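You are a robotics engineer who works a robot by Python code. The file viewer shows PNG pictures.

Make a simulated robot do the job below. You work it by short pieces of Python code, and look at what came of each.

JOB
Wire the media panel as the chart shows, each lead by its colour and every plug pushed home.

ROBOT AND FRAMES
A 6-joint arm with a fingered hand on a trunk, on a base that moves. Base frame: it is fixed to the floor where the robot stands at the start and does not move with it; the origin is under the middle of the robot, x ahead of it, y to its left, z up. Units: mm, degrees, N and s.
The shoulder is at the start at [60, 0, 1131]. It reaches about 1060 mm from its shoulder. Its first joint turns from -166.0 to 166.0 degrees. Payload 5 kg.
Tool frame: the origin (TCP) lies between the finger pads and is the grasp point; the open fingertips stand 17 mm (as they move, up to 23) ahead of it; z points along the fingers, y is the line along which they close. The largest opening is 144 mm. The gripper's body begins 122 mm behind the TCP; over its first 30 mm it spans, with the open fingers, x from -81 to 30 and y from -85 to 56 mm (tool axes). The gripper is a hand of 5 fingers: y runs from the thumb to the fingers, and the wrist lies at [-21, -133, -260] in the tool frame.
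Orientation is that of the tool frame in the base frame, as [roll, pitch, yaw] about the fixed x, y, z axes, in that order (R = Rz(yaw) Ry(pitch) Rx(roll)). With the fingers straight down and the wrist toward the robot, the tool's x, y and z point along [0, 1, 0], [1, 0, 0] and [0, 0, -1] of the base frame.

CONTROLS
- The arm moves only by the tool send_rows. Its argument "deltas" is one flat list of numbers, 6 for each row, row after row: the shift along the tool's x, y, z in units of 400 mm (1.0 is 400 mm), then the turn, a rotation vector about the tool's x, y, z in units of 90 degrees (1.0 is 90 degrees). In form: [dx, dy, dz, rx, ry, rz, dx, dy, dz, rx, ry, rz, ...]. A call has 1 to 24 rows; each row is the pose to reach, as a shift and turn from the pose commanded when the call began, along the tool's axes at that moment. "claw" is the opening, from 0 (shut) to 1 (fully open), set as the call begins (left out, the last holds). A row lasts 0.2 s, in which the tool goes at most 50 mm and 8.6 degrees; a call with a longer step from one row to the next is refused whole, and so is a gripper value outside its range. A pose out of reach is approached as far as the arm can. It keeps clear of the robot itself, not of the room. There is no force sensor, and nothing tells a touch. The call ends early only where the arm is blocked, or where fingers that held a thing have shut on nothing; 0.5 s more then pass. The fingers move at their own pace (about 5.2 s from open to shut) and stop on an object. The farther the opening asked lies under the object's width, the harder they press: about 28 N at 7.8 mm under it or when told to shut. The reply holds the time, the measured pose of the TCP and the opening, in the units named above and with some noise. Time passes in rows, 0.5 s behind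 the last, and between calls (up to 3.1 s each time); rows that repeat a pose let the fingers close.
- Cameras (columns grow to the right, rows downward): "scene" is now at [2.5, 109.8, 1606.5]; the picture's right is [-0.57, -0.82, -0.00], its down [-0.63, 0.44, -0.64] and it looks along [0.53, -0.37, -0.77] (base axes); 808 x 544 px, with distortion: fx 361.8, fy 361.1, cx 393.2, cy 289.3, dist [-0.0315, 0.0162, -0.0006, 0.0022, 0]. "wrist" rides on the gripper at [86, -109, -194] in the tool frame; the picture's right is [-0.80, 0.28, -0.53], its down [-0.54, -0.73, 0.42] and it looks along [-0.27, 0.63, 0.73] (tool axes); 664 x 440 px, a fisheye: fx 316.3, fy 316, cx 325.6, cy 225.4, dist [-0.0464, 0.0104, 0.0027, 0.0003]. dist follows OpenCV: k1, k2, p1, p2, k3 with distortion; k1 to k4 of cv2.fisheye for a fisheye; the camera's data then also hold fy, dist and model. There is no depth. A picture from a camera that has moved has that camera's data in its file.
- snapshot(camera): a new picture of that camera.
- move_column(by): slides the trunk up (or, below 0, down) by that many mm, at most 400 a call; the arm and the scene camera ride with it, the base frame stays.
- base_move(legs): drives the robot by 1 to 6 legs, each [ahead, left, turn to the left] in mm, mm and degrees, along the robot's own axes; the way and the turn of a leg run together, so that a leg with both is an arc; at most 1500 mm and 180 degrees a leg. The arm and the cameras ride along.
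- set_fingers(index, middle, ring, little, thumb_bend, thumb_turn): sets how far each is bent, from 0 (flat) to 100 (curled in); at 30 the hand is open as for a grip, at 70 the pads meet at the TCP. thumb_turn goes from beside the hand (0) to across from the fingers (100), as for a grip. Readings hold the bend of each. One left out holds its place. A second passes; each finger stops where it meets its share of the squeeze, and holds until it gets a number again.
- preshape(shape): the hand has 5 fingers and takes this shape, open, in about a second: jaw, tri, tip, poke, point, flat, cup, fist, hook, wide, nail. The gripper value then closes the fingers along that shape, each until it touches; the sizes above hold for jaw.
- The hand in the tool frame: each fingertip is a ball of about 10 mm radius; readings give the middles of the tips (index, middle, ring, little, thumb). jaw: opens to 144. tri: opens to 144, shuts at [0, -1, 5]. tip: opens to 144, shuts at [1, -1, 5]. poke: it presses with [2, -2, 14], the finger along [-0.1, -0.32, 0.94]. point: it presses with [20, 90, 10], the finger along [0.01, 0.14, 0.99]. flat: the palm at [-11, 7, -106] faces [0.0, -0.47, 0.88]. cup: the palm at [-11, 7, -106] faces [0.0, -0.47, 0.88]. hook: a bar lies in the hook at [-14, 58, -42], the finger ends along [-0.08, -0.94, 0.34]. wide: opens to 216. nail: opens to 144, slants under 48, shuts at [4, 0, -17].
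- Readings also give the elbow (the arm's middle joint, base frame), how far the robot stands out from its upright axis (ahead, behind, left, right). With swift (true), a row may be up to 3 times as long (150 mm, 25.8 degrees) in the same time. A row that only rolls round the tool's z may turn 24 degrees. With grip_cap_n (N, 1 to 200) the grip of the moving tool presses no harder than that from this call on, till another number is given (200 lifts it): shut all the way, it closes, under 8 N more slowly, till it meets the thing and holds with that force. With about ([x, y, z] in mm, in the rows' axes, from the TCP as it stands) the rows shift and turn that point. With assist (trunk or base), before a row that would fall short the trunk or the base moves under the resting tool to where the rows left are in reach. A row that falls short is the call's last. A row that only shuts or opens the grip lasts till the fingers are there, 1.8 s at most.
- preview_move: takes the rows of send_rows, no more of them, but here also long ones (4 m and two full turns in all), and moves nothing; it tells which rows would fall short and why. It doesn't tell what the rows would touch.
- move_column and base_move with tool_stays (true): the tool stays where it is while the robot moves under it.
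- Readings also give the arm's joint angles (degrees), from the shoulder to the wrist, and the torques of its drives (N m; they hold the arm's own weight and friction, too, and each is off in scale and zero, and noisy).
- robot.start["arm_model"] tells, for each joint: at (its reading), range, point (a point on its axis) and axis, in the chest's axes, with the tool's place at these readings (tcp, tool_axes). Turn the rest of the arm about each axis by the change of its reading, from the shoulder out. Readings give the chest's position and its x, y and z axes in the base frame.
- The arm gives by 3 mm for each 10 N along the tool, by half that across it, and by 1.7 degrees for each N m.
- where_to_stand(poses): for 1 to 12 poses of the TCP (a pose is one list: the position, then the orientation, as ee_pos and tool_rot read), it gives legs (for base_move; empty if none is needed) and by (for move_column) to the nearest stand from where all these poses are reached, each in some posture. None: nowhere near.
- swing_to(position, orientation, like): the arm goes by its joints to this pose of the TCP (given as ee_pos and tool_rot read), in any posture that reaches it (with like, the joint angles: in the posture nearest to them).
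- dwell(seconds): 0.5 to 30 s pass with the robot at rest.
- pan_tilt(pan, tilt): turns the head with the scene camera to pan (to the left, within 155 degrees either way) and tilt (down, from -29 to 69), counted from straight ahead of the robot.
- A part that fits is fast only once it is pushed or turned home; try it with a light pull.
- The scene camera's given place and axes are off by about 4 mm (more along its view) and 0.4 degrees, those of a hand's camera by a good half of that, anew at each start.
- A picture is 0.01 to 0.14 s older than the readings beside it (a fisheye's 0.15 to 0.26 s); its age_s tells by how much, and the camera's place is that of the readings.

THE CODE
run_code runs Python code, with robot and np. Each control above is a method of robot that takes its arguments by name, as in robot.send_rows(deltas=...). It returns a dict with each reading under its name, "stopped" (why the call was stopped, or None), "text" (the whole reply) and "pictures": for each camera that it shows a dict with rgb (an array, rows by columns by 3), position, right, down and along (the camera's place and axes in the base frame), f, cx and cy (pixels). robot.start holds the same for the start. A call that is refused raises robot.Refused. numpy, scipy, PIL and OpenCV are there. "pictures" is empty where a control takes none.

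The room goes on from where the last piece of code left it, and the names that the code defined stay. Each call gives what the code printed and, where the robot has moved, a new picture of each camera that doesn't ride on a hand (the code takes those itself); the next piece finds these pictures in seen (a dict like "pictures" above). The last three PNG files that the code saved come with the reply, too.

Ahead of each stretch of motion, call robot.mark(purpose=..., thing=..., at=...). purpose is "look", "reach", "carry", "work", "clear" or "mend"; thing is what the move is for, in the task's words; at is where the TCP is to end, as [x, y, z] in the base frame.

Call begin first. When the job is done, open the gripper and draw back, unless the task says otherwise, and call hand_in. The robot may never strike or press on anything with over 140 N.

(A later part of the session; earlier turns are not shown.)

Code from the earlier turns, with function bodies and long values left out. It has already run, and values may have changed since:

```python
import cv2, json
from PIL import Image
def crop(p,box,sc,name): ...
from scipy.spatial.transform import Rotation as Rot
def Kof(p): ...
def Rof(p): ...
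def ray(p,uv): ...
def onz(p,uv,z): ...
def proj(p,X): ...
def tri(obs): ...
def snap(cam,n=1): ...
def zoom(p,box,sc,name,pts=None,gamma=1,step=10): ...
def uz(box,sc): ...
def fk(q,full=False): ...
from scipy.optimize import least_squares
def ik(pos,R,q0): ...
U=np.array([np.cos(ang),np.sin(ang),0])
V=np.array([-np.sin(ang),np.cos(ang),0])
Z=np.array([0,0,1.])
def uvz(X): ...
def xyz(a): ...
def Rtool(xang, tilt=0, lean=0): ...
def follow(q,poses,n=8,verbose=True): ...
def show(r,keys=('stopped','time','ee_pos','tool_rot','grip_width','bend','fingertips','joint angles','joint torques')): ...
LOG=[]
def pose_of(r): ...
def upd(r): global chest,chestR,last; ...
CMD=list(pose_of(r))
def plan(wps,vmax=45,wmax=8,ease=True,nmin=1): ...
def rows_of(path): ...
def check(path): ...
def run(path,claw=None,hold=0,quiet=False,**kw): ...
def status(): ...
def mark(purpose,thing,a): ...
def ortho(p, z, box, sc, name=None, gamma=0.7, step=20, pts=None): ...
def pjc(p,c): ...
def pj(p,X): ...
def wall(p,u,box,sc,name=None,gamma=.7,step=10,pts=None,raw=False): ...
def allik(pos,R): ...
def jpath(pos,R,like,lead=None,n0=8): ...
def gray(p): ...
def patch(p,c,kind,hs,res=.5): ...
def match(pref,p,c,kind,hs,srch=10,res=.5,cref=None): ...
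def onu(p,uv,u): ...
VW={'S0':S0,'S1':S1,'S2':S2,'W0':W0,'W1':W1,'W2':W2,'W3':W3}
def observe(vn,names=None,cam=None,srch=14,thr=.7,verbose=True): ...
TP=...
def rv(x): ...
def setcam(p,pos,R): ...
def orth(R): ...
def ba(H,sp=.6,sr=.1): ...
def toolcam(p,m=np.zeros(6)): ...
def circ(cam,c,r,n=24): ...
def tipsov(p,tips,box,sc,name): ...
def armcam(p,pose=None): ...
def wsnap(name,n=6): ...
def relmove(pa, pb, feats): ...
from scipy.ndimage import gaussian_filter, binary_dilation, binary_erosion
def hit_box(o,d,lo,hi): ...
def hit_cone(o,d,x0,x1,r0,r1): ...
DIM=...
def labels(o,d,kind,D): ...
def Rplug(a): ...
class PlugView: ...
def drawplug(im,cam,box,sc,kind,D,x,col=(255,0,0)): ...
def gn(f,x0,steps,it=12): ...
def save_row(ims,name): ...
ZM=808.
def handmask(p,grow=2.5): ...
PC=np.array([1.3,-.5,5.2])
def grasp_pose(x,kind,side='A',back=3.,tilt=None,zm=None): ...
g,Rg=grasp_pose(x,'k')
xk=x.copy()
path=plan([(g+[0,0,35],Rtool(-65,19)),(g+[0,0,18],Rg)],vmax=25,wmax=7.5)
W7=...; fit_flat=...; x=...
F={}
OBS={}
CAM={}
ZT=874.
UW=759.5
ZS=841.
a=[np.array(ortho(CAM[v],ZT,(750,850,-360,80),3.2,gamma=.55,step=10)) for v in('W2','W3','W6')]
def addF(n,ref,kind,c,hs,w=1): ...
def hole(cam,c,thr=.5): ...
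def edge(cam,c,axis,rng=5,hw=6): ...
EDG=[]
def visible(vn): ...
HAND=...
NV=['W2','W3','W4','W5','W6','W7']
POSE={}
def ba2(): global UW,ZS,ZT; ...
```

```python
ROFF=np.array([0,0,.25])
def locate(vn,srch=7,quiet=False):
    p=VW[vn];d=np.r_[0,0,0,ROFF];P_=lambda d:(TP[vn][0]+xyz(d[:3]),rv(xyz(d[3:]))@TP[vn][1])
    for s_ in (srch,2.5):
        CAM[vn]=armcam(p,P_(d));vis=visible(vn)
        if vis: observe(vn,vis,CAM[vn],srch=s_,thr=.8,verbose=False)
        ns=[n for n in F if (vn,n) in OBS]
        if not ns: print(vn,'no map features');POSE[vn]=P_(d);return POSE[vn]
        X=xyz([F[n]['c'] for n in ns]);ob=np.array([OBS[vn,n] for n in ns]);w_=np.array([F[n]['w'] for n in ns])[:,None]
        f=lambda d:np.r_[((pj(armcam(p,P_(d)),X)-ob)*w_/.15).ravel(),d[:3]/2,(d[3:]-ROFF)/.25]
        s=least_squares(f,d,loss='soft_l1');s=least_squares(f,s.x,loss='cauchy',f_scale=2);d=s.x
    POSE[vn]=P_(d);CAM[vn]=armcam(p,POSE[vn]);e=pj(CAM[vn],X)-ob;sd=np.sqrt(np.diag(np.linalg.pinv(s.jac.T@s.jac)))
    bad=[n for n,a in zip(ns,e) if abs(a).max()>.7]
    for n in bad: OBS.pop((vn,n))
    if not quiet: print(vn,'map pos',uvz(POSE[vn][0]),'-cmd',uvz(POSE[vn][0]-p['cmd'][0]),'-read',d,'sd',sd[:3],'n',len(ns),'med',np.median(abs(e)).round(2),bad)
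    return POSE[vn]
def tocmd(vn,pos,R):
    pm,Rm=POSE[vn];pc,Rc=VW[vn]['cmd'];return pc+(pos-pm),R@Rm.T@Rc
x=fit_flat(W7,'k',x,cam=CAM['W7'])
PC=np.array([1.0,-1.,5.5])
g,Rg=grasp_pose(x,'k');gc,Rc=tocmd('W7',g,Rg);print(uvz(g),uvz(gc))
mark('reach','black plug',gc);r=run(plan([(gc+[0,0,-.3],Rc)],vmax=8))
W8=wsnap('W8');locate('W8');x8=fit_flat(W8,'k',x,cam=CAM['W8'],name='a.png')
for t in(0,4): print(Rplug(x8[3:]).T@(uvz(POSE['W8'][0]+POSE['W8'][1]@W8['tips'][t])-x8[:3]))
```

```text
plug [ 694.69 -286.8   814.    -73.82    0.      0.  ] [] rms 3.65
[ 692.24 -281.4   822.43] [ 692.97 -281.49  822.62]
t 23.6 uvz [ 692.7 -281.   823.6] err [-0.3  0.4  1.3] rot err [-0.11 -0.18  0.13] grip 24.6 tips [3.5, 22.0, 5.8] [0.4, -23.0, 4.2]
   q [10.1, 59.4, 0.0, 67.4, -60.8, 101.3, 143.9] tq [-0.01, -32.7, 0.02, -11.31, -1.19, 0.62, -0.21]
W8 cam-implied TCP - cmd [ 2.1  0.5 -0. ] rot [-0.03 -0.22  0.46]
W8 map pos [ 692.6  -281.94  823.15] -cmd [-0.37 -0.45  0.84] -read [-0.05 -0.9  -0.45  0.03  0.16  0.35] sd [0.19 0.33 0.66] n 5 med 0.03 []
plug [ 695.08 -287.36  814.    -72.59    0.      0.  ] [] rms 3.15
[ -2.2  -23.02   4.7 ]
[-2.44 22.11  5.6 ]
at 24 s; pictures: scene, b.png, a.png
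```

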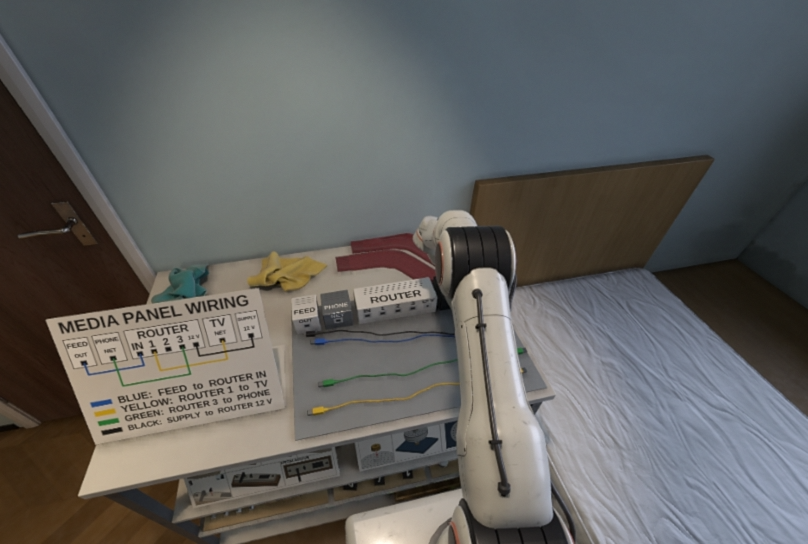

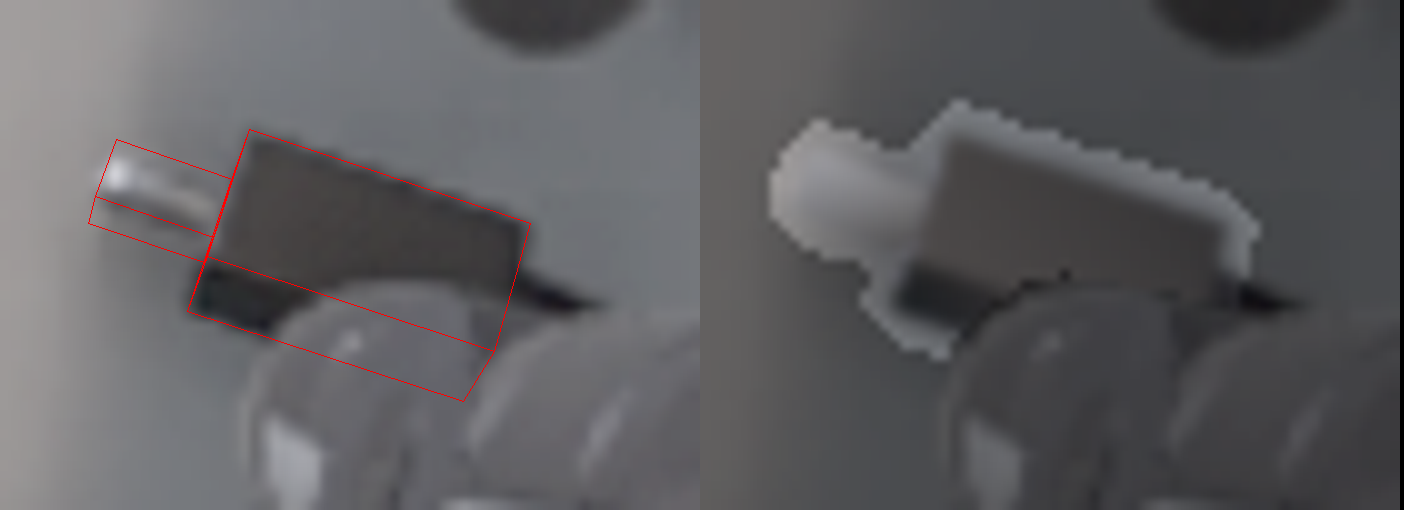

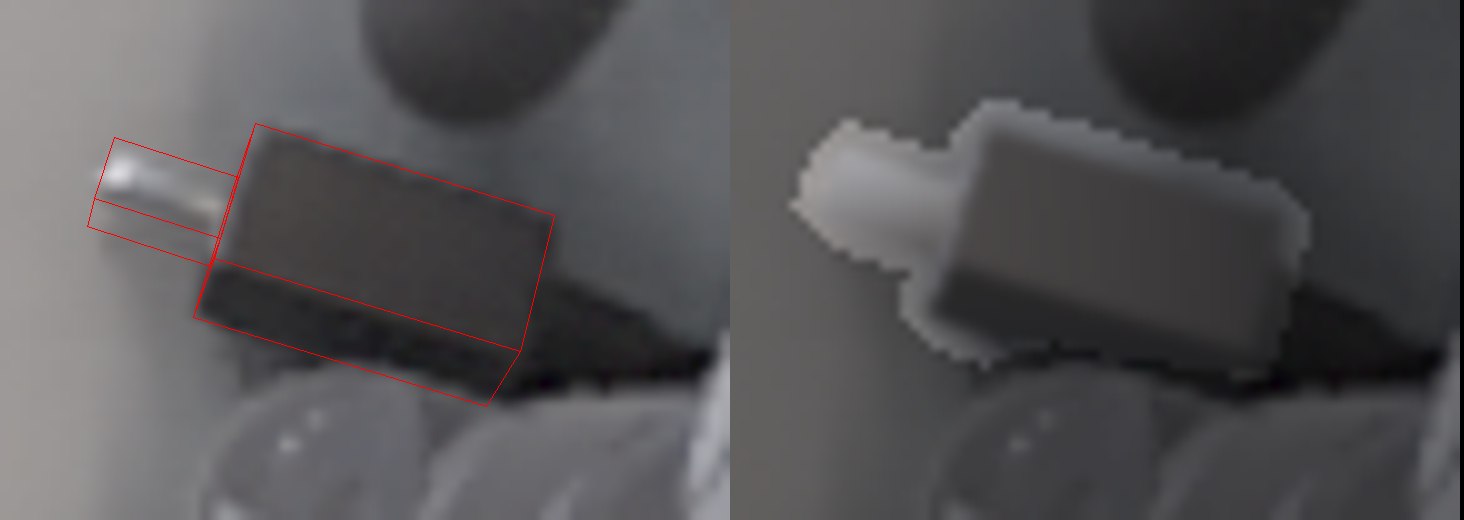

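```python
mark('reach','black plug',CMD[0]+[0,0,-1.8]);r=run([(CMD[0]+[0,0,-1.8],CMD[1])],claw=0,hold=1)
W9=wsnap('W9');locate('W9');x9=fit_flat(W9,'k',x8,cam=CAM['W9'],name='a.png')
for t in(0,4): print(Rplug(x9[3:]).T@(uvz(POSE['W9'][0]+POSE['W9'][1]@W9['tips'][t])-x9[:3]))
zoom(W9,(260,250,370,340),10,'b.png',gamma=.5)
```

```text
t 24.5 uvz [ 695.9 -282.5  823.6] err [ 3.  -1.1  3.1] rot err [-0.26 -0.41  0.1 ] grip 12.7 tips [5.5, 17.4, 6.4] [0.5, -16.2, 5.0]
   q [10.1, 59.4, 0.0, 67.3, -60.6, 101.0, 144.1] tq [-0.18, -30.09, 0.21, -10.1, -0.98, 1.28, -0.34]
W9 cam-implied TCP - cmd [2.9 1.5 4.2] rot [ 0.02 -0.28  0.3 ]
W9 map pos [ 694.79 -281.11  822.72] -cmd [1.82 0.38 2.21] -read [-1.14  1.44 -0.88  0.02  0.1   0.41] sd [0.18 0.34 0.62] n 5 med 0.04 []
plug [ 696.51 -287.34  814.    -74.13    0.      0.  ] [] rms 3.48
[  0.17 -17.59   4.41]
[-3.53 16.2   4.45]
at 24 s; pictures: scene, a.png, b.png
```

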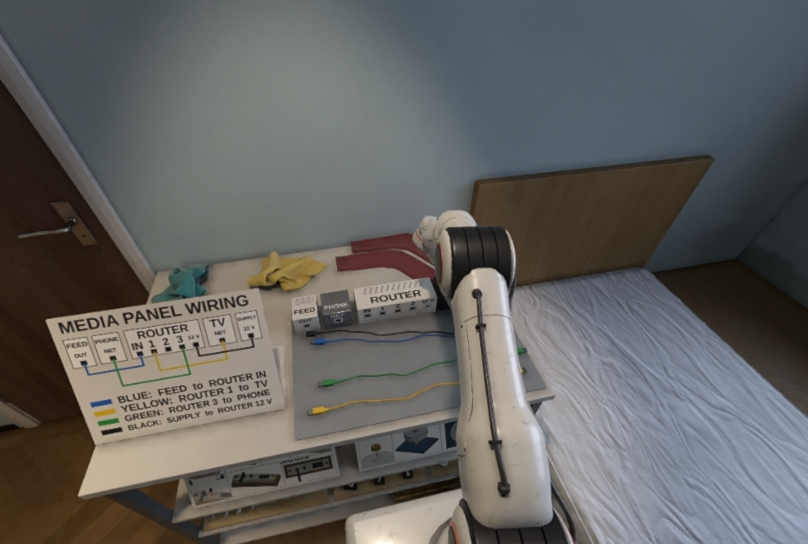

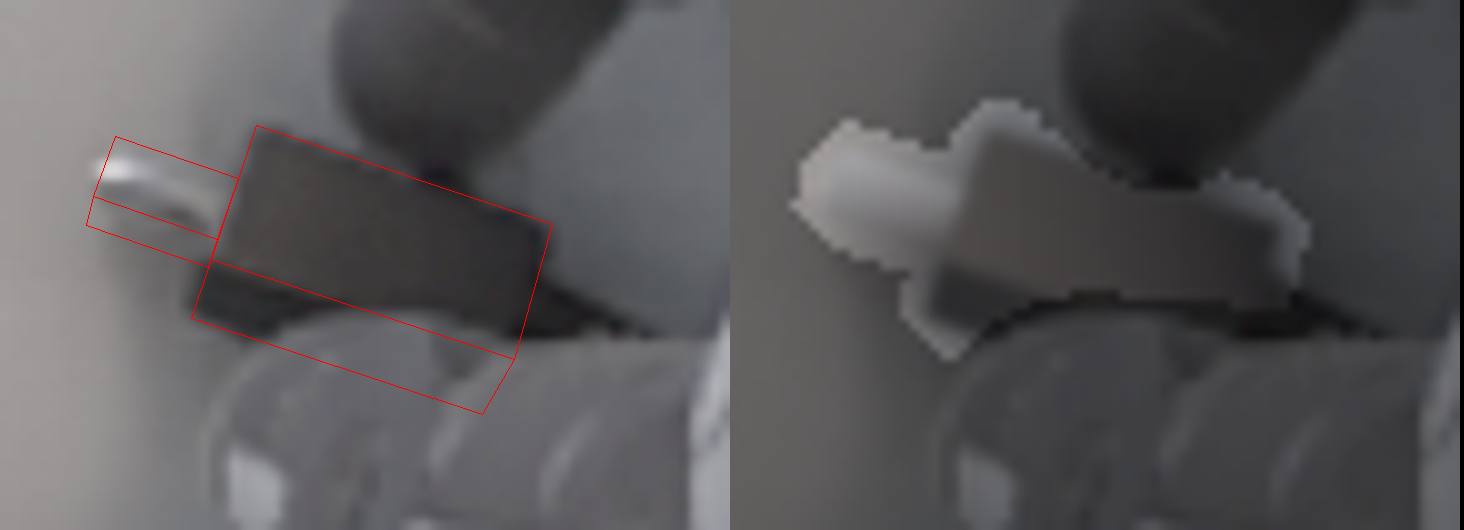

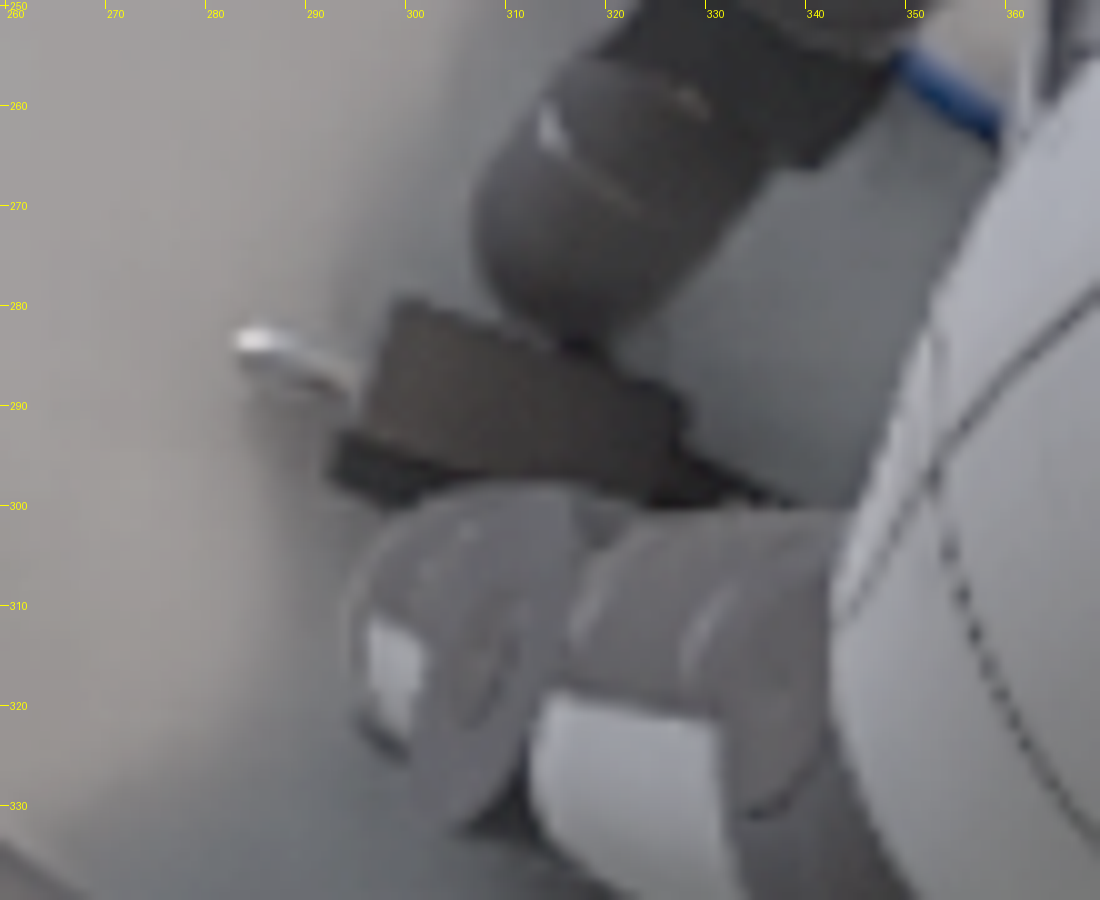

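```python
W10=wsnap('W10');locate('W10');x10=fit_flat(W10,'k',x9,cam=CAM['W10'],name='a.png')
zoom(W10,(260,250,370,340),10,'b.png',gamma=.5)
```

```text
W10 cam-implied TCP - cmd [2.9 1.5 4.2] rot [ 0.02 -0.28  0.3 ]
W10 map pos [ 694.79 -281.11  822.73] -cmd [1.82 0.38 2.21] -read [-1.14  1.44 -0.87  0.02  0.1   0.41] sd [0.18 0.34 0.62] n 5 med 0.04 []
plug [ 696.46 -287.43  814.    -74.43    0.      0.  ] [] rms 3.5
at 24 s; pictures: a.png, b.png
```

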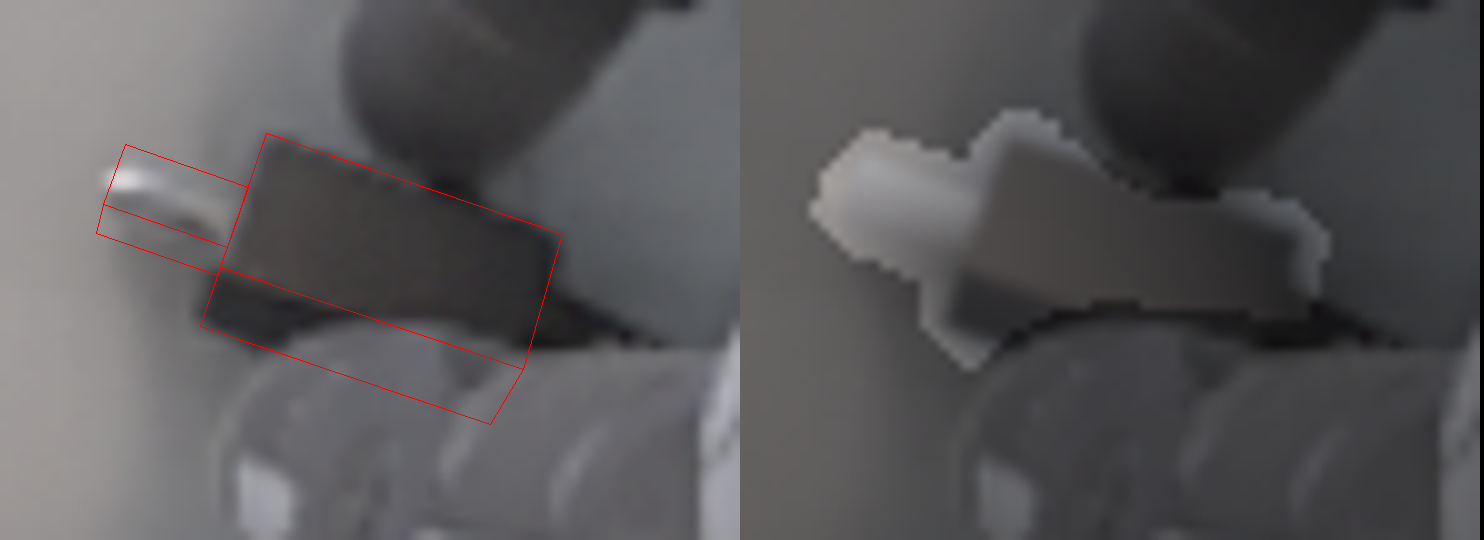

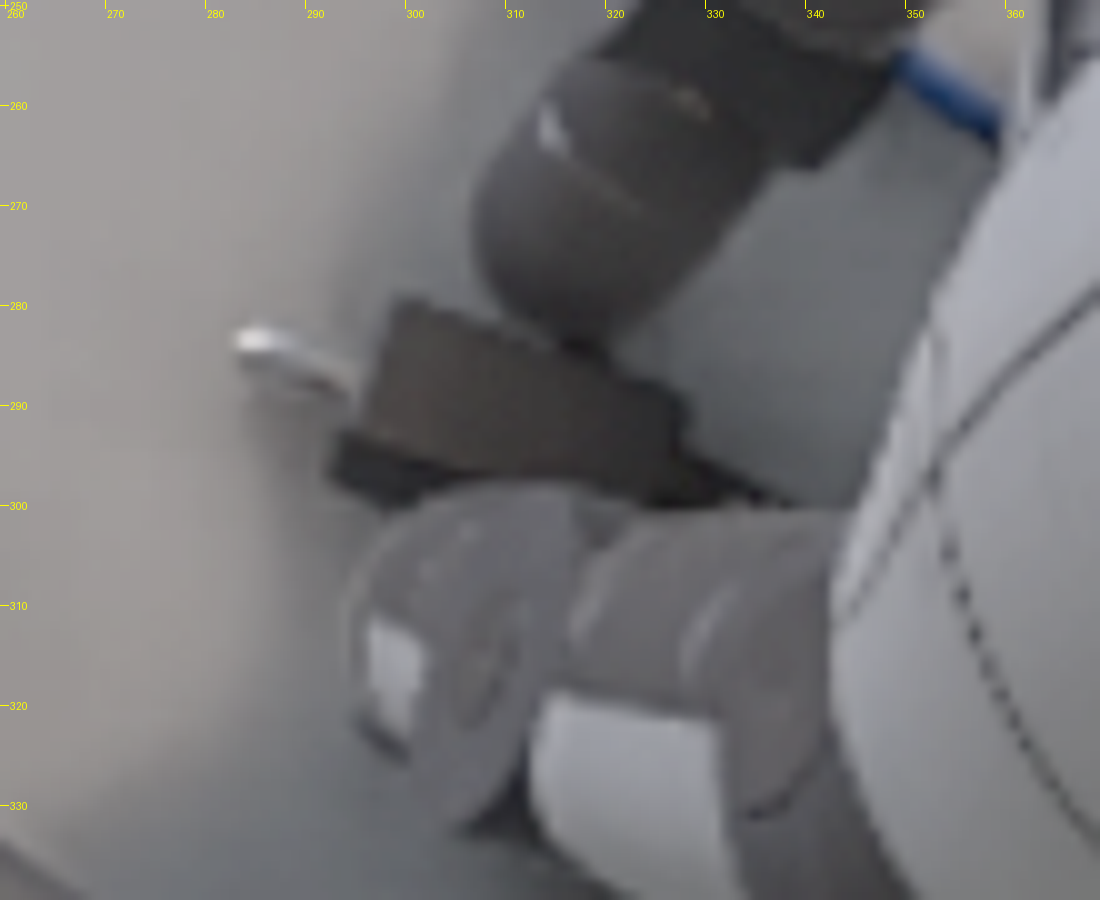

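```python
mark('reach','black plug',CMD[0]+[0,0,1.3]);r=run([(CMD[0]+[0,0,1.3],CMD[1])],claw=0,hold=2);print(r['text'])
W10=wsnap('W10');locate('W10');x10=fit_flat(W10,'k',x9,cam=CAM['W10'],name='a.png')
def tipsrel(vn,x):
    print('tips in plug frame',[(Rplug(x[3:]).T@(uvz(POSE[vn][0]+POSE[vn][1]@VW[vn]['tips'][t])-x[:3])).round(1).tolist() for t in(0,4)])
tipsrel('W10',x10)
zoom(W10,(260,250,370,340),10,'b.png',gamma=.5)
```

```text
t 25.6 uvz [ 694.5 -283.1  824.4] err [ 1.6 -1.6  2.6] rot err [-0.36  0.05  0.13] grip 12.1 tips [0.9, 15.1, 4.8] [-1.7, -13.0, 2.8]
   q [10.1, 59.6, 0.0, 67.1, -61.1, 101.6, 143.8] tq [-1.79, -31.71, 0.03, -11.45, -0.42, 1.1, -0.41]
time: 25.6
ee_pos: [562.8, -495.8, 824.4]
tool_rot: [-179.5, -20.6, -96.4]
grip_width: 12.1
shape: tip
bend: [68.0, 99.0, 100.0, 100.0, 68.0, 100.0]
fingertips: [[0.9, 15.1, 4.8], [-13.7, -5.2, -80.1], [-35.1, -9.5, -90.1], [-51.9, -9.3, -98.7], [-1.7, -13.0, 2.8]]
joint angles: [10.1, 59.6, 0.0, 67.1, -61.1, 101.6, 143.8]
joint torques: [-1.79, -31.71, 0.03, -11.45, -0.42, 1.1, -0.41]
elbow: [394.3, -225.8, 1276.6]
joints allow a turn about the tool's z of: [50.0, -150.0]
trunk travel left (down, up): [-540.0, 50.0]
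robot x, y, heading: [57.7, -50.8, -19.0]
stands out: [790.0, 319.0, 319.0, 319.0]
chest position: [57.5, -48.3, 1130.7]
chest axes: [[0.9447, -0.3279, -0.0013], [0.3279, 0.9447, 0.0], [0.0012, -0.0004, 1.0]]
head pan, tilt: [-12.1, 45.1]
W10 cam-implied TCP - cmd [ 1.9 -0.3  1.6] rot [-0.2   0.05  0.43]
W10 map pos [ 693.4  -283.    823.31] -cmd [ 0.42 -1.52  1.5 ] -read [-1.15  0.13 -1.09  0.04  0.12  0.34] sd [0.18 0.33 0.63] n 5 med 0.04 []
plug [ 694.29 -286.37  814.    -69.4     0.      0.  ] [] rms 4.09
tips in plug frame [[-2.9, -14.9, 5.0], [-2.4, 13.3, 6.2]]
at 26 s; pictures: scene, a.png, b.png
```

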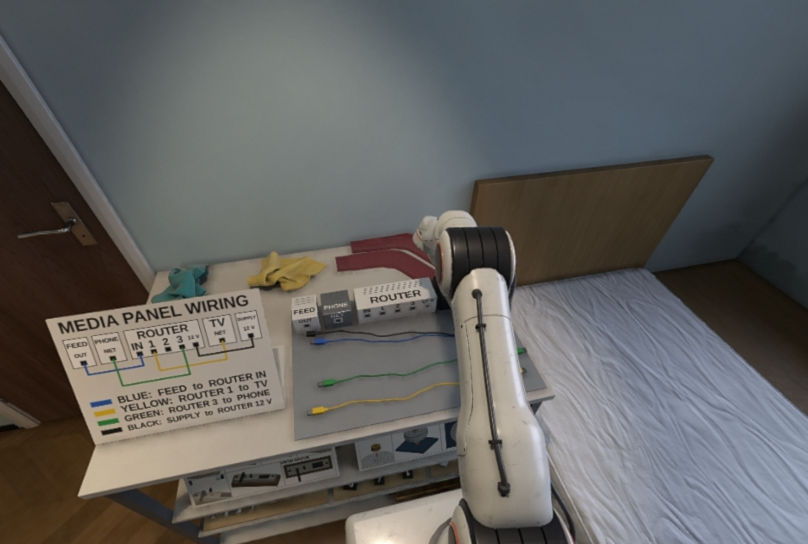

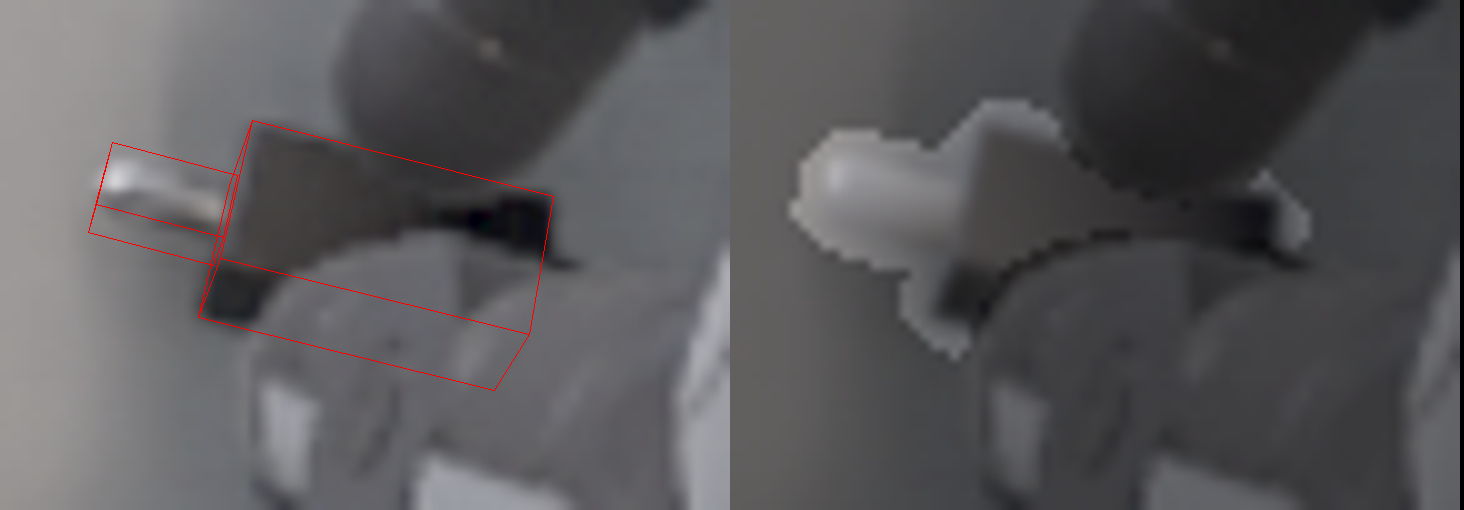

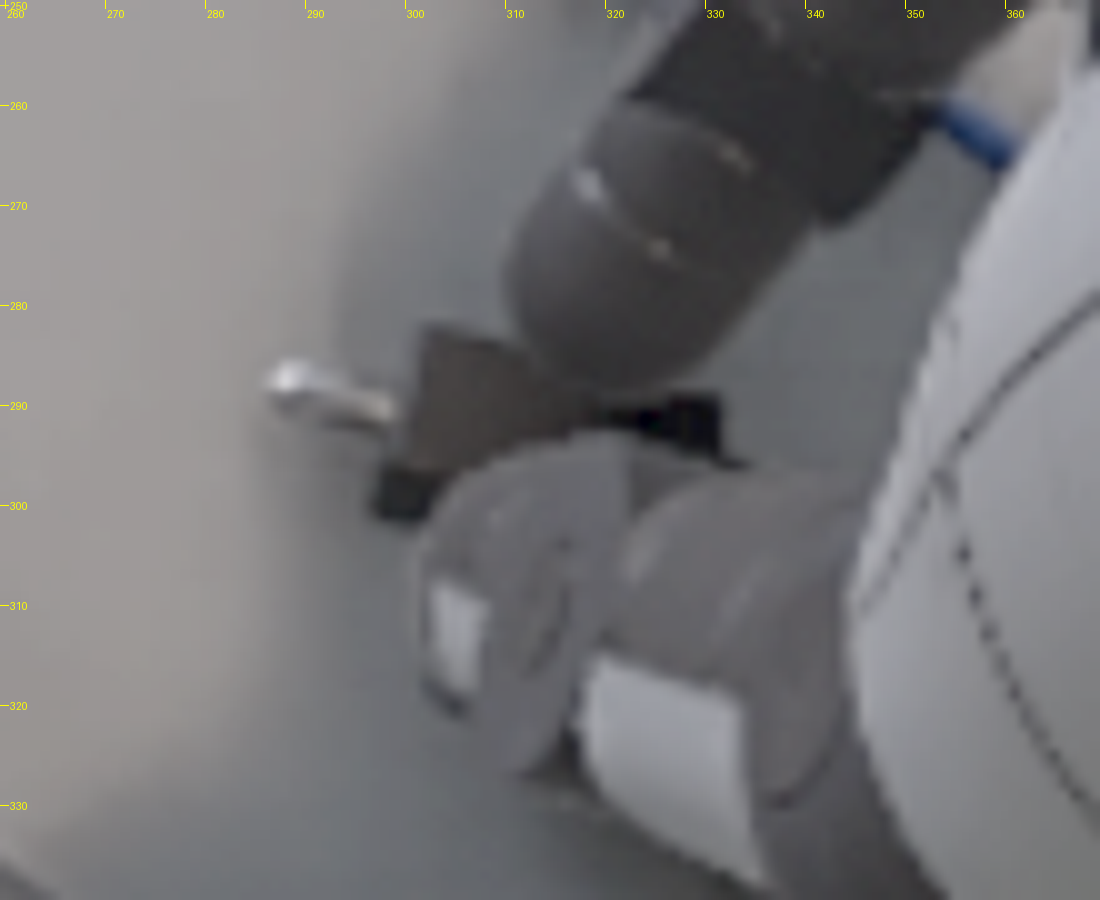

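```python
M=np.array([U,V,Z]).T
def inhand(vn,x):
    p_,R_=POSE[vn];return R_.T@(xyz(x[:3])-p_),R_.T@M@Rplug(x[3:])
def plugx(pose,G):
    p_,R_=pose;e=Rot.from_matrix(M.T@R_@G[1]).as_euler('ZYX',degrees=True);return np.r_[uvz(p_+R_@G[0]),e[0],-e[1],e[2]]
def toolfor(x,G):
    R=M@Rplug(x[3:])@G[1].T;return xyz(x[:3])-R@G[0],R
SOCK={n:F['s'+n]['c'][1] for n in ('IN','1','2','3','12V','TV')};SOCK['SUP']=-312.7
def at_sock(n,kind,gap,dv=0,dz=0):
    D=DIM[kind];return np.array([UW-gap-D['nl']-D['L']/2,SOCK[n]+dv,ZS+dz,0,0,0])
G=inhand('W10',x10);G0=G;print(G[0])
tp,tR=toolfor(at_sock('SUP','k',45),G)
path=plan([(CMD[0]+[0,0,16],CMD[1]),(tp,tR)],vmax=10,wmax=6.5)
if check(path)<1:
    mark('carry','black plug to SUPPLY 12 V',tp);r=run(path)
    W11=wsnap('W11');locate('W11');crop(W11,(0,0,664,440),2,'a.png')
    xp=plugx(POSE['W11'],G);print(xp)
    pv=PlugView(CAM['W11'],'k',DIM['k'],xp,handmask(W11));save_row([pv.pic(xp,DIM['k'],10)],'b.png')
    wall(CAM['W11'],UW,(800,880,-360,-180),7,'c.png',gamma=.55,pts=[(0,SOCK['SUP'],ZS),(0,SOCK['TV'],ZS)])
```

```text
[-0.01 -0.03  9.94]
rows 15 end q [ 17.  33.   0. 113. -89.  39. 147.] err 0.0 max dq 5.5 min q6 39
STOPPED time: 27.0
ee_pos: [561.2, -496.9, 842.5]
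tool_rot: [-179.4, -20.1, -79.7]
grip_width: 0.2
shape: tip
bend: [68.0, 93.0, 95.0, 96.0, 70.0, 100.0]
fingertips: [[2.2, 9.6, 6.2], [-12.0, -4.9, -67.6], [-34.6, -9.7, -78.3], [-50.9, -12.5, -88.0], [-0.3, -8.8, 3.4]]
joint angles: [9.0, 50.7, 0.0, 80.9, -63.3, 87.5, 142.1]
joint torques: [-1.16, -33.54, 0.25, -13.45, -1.91, 0.94, -0.16]
elbow: [374.1, -208.4, 1324.5]
joints allow a turn about the tool's z of: [60.0, -120.0]
trunk travel left (down, up): [-540.0, 50.0]
robot x, y, heading: [57.7, -50.7, -19.0]
stands out: [752.0, 319.0, 319.0, 319.0]
chest position: [57.4, -48.2, 1130.7]
chest axes: [[0.9447, -0.3279, -0.0012], [0.3279, 0.9447, 0.0], [0.0011, -0.0004, 1.0]]
head pan, tilt: [-12.1, 45.1]
stopped in row 6: the held thing left the tool; the commanded pose is now the measured one
t 27.0 uvz [ 693.4 -284.7  842.5] err [ 4.4 27.6 -5.3] rot err [  0.42   0.26 -53.  ] grip 0.2 tips [2.2, 9.6, 6.2] [-0.3, -8.8, 3.4]
   q [9.0, 50.7, 0.0, 80.9, -63.3, 87.5, 142.1] tq [-1.16, -33.54, 0.25, -13.45, -1.91, 0.94, -0.16]
W11 cam-implied TCP - cmd [ 6.2 27.9 -4.6] rot [  0.35   0.36 -52.87]
W11 map pos [ 693.69 -284.18  840.2 ] -cmd [ 4.66 28.17 -7.58] -read [ 0.29  0.52 -2.3   0.03  0.02 -3.39] sd [0.13 0.36 0.71] n 5 med 0.04 []
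[ 695.31 -287.18  830.85  -56.39   -0.44    0.26]
at 27 s; pictures: scene, a.png, b.png, c.png
```

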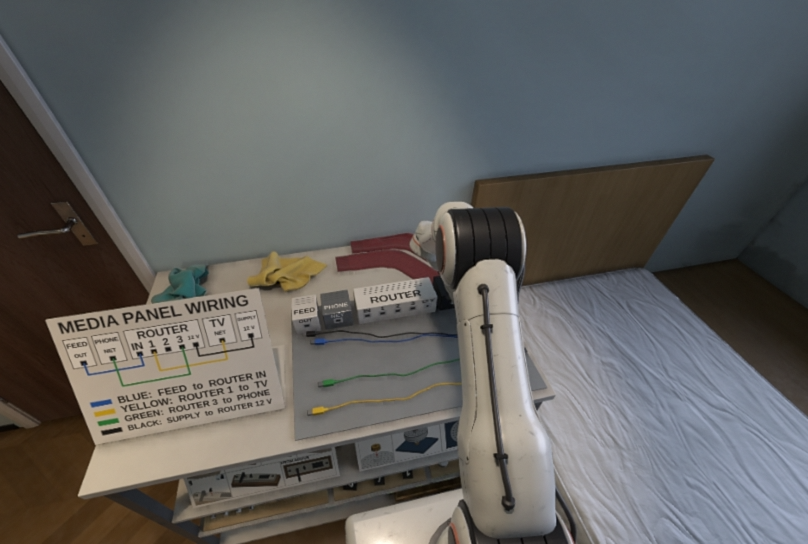

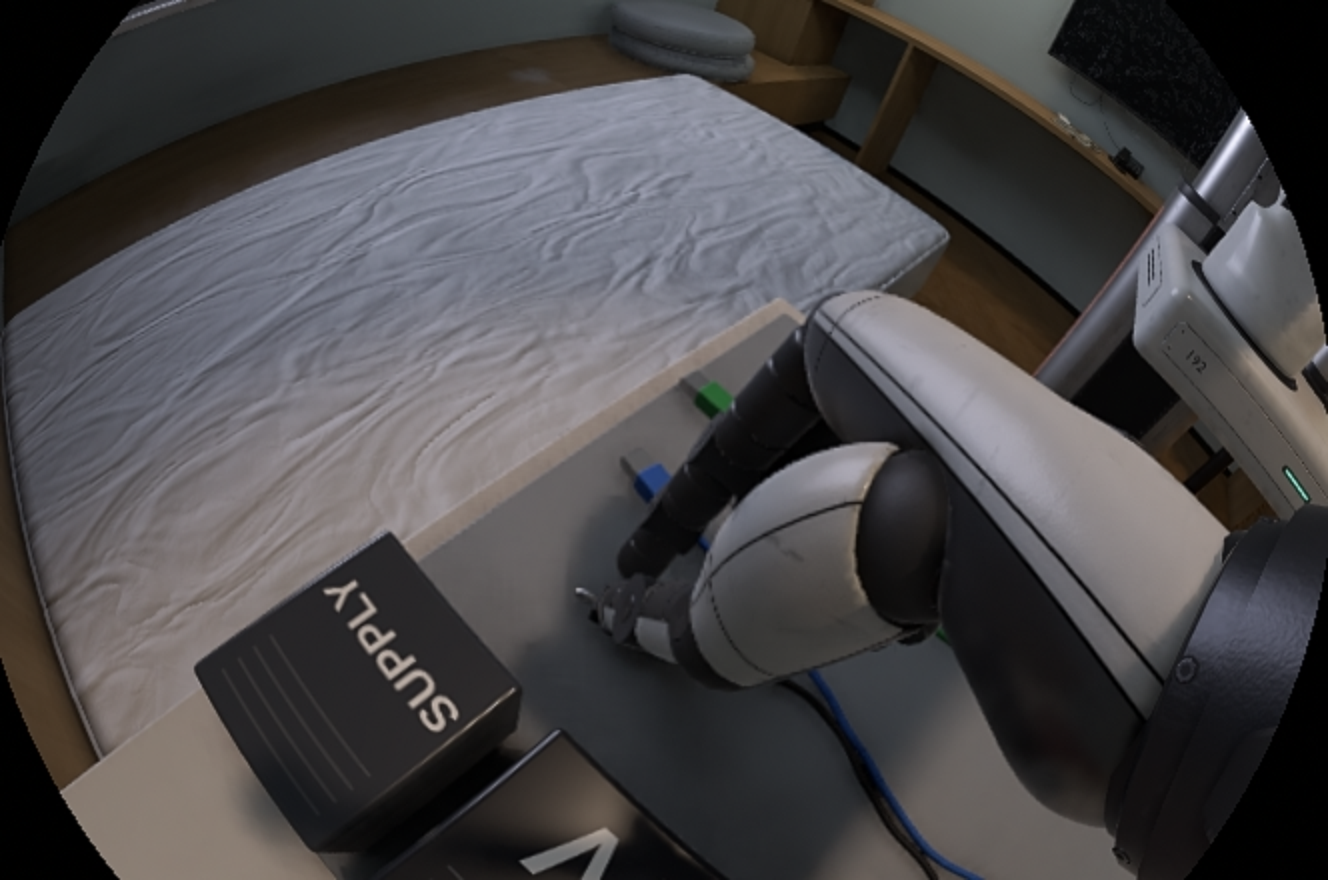

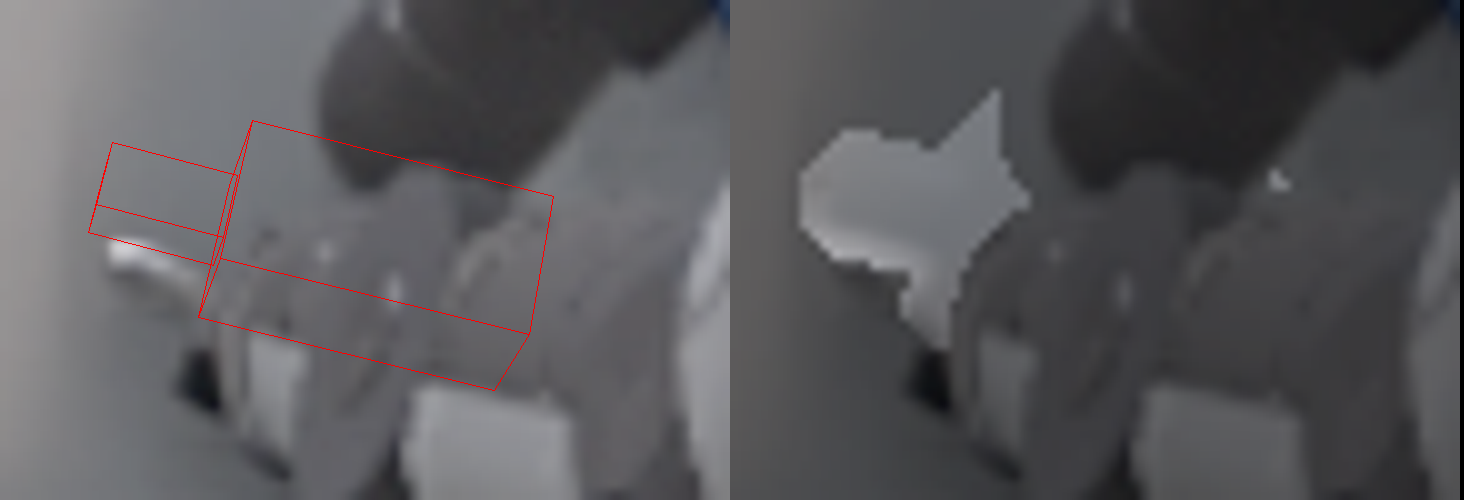

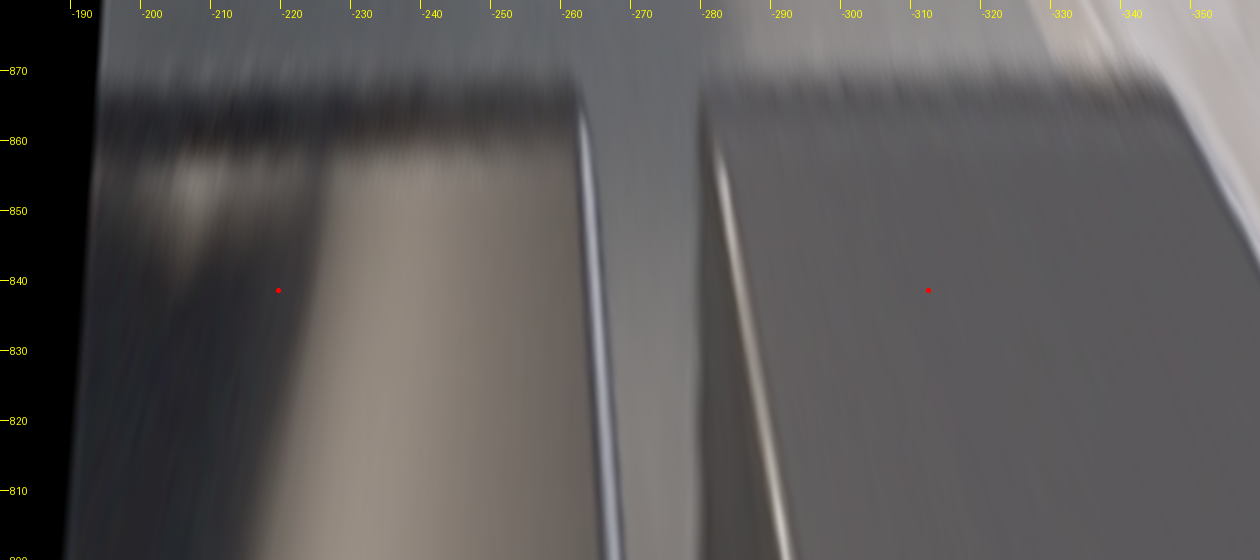

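```python
def run(path,claw=None,hold=0,quiet=False,**kw):
    path=list(path)+[path[-1]]*hold
    while path:
        k=len(path) if len(path)<=24 else min(24,(len(path)+1)//2)
        part,path=path[:k],path[k:]
        a=dict(deltas=rows_of(part),**kw)
        if claw is not None: a['claw']=float(claw)
        r=robot.send_rows(**a);upd(r);CMD[0],CMD[1]=part[-1][0].copy(),part[-1][1].copy()
        if r['stopped']: CMD[0],CMD[1]=pose_of(r)
        LOG.append((CMD[0].copy(),CMD[1].copy(),{k:v for k,v in r.items() if k!='pictures'}))
        if r['stopped']: print('STOPPED',r['stopped']);break
    if not quiet: status()
    return r
CMD[0],CMD[1]=pose_of(last)
for k in [k for k in OBS if k[0]=='W11']: OBS.pop(k)
tgt=xyz((688,-284,897));mark('mend','black plug',tgt)
r=run(plan([(tgt,Rtool(-72,8))],vmax=25))
r=robot.preshape(shape='nail');upd(r);show(r)
r=run(plan([(xyz((690,-284,890)),Rtool(-73,0))],nmin=3),claw=22/144,hold=2,grip_cap_n=5);show(r)
W12=wsnap('W12');locate('W12');crop(W12,(0,0,664,440),2,'a.png');tipsov(W12,W12['tips'],(275,220,405,360),7,'b.png')
```

```text
t 28.9 uvz [ 688.5 -282.8  895.9] err [ 0.5  1.2 -1.1] rot err [-0.29 -0.09 -0.1 ] grip 0.1 tips [2.0, 8.9, 6.3] [0.5, -7.9, 2.5]
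   q [13.5, 52.9, 0.0, 65.6, -60.3, 111.1, 121.4] tq [-1.42, -35.47, 0.07, -15.03, -1.6, 0.93, -0.14]
  stopped None
  time 29.8
  ee_pos [557.3, -493.6, 895.9]
  tool_rot [-180.0, -8.3, -91.3]
  grip_width 132.1
  bend [31.0, 93.0, 96.0, 98.0, 32.0, 96.0]
  fingertips [[0.9, 81.2, 3.7], [-11.2, -5.2, -66.7], [-34.7, -8.9, -82.0], [-52.1, -11.1, -91.8], [1.2, -78.9, 3.8]]
  joint angles [13.5, 52.9, 0.0, 65.5, -60.4, 111.1, 121.4]
  joint torques [-0.98, -36.12, -0.08, -14.59, -1.55, 0.79, -0.08]
t 31.3 uvz [ 690.7 -282.7  889.9] err [ 0.7  1.3 -0.1] rot err [-0.25  0.13 -0.  ] grip 43.2 tips [3.1, 27.0, -15.7] [0.9, -38.4, -12.1]
   q [16.1, 57.8, 0.0, 57.0, -60.4, 119.9, 109.3] tq [-1.48, -37.55, 0.02, -14.72, -1.29, 0.78, -0.02]
  stopped None
  time 31.3
  ee_pos [559.3, -494.1, 889.9]
  tool_rot [179.8, -0.2, -92.2]
  grip_width 43.2
  bend [71.0, 93.0, 95.0, 96.0, 48.0, 100.0]
  fingertips [[3.1, 27.0, -15.7], [-12.1, -4.9, -67.2], [-34.9, -10.5, -78.4], [-51.2, -11.3, -87.8], [0.9, -38.4, -12.1]]
  joint angles [16.1, 57.8, 0.0, 57.0, -60.4, 119.9, 109.3]
  joint torques [-1.48, -37.55, 0.02, -14.72, -1.29, 0.78, -0.02]
W12 cam-implied TCP - cmd [-0.   1.5 -1.4] rot [-0.16  0.2   0.23]
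W12 map pos [ 689.51 -282.44  887.46] -cmd [-0.49  1.56 -2.54] -read [-1.17  0.24 -2.44  0.03  0.08  0.37] sd [0.18 0.25 0.86] n 4 med 0.05 []
at 32 s; pictures: scene, a.png, b.png
```

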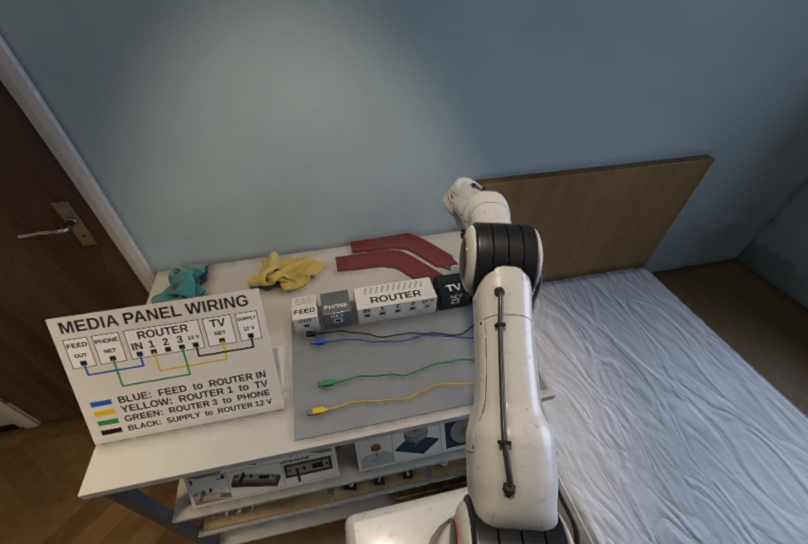

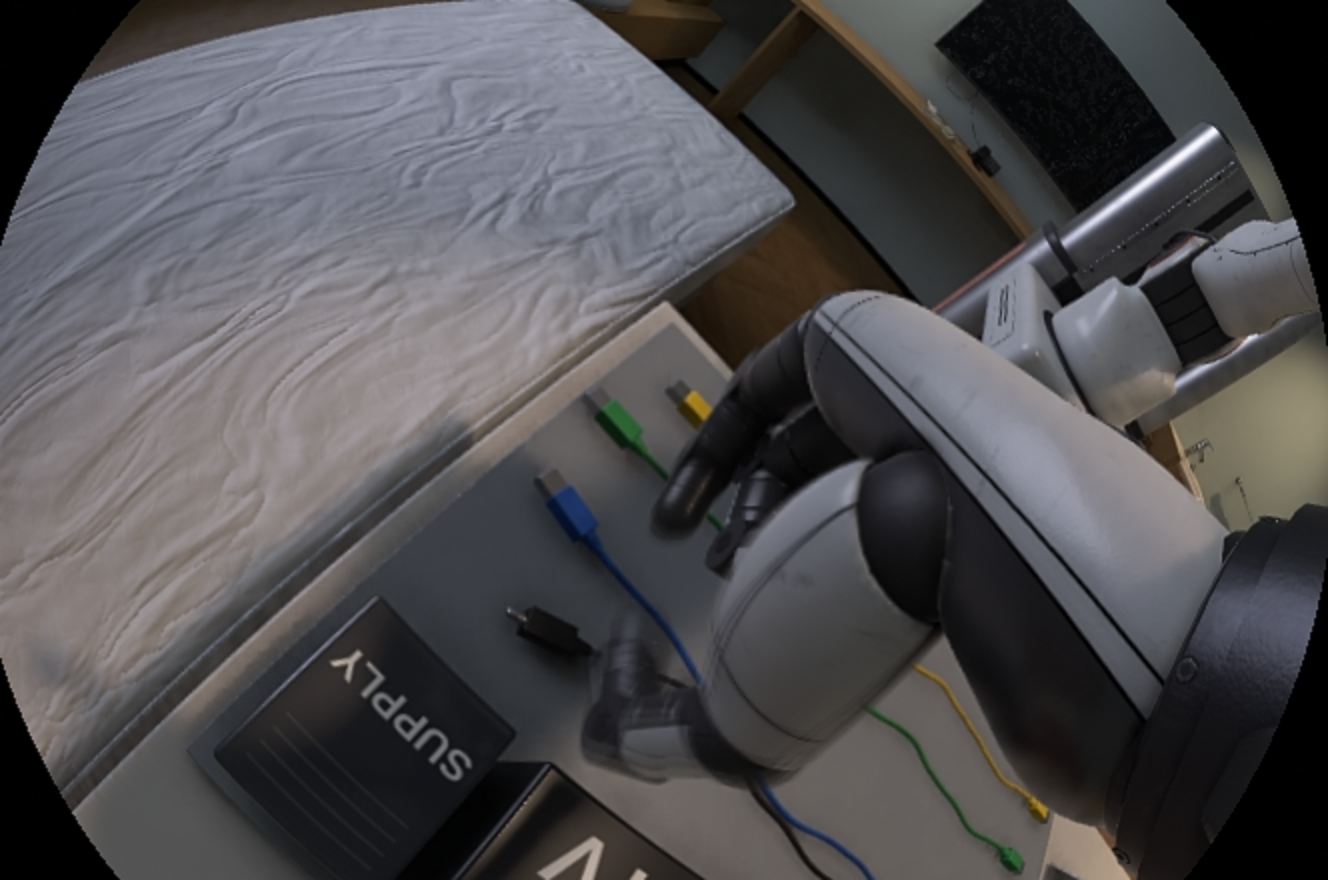

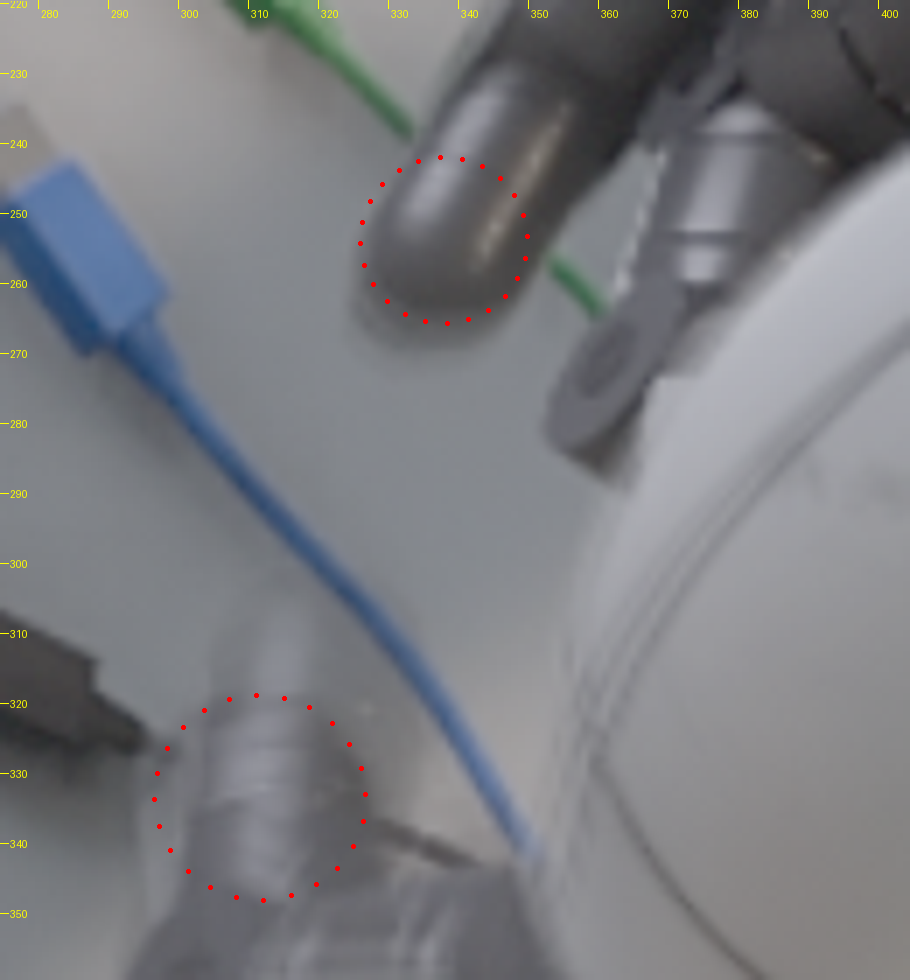

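```python
W12=wsnap('W12');locate('W12');crop(W12,(0,0,664,440),2,'a.png');tipsov(W12,[[3.5,21,-17],0,0,0,[2,-22,-17]],(245,200,425,400),6,'c.png')
S4=snap('scene',4);zoom(S4,(420,160,540,340),7,'a.png')
W12['tips'][0]=[3.5,21,-17];W12['tips'][4]=[2,-22,-17]
x=fit_flat(W12,'k',x10,cam=CAM['W12'],name='b.png')
```

```text
W12 cam-implied TCP - cmd [-0.   1.5 -1.4] rot [-0.16  0.2   0.23]
W12 map pos [ 689.53 -282.49  886.82] -cmd [-0.47  1.51 -3.18] -read [-1.16  0.19 -3.08  0.02  0.08  0.37] sd [0.18 0.25 0.87] n 4 med 0.05 []
plug [ 696.97 -285.14  814.    -68.42    0.      0.  ] [] rms 2.99
at 32 s; pictures: c.png, a.png, b.png
```

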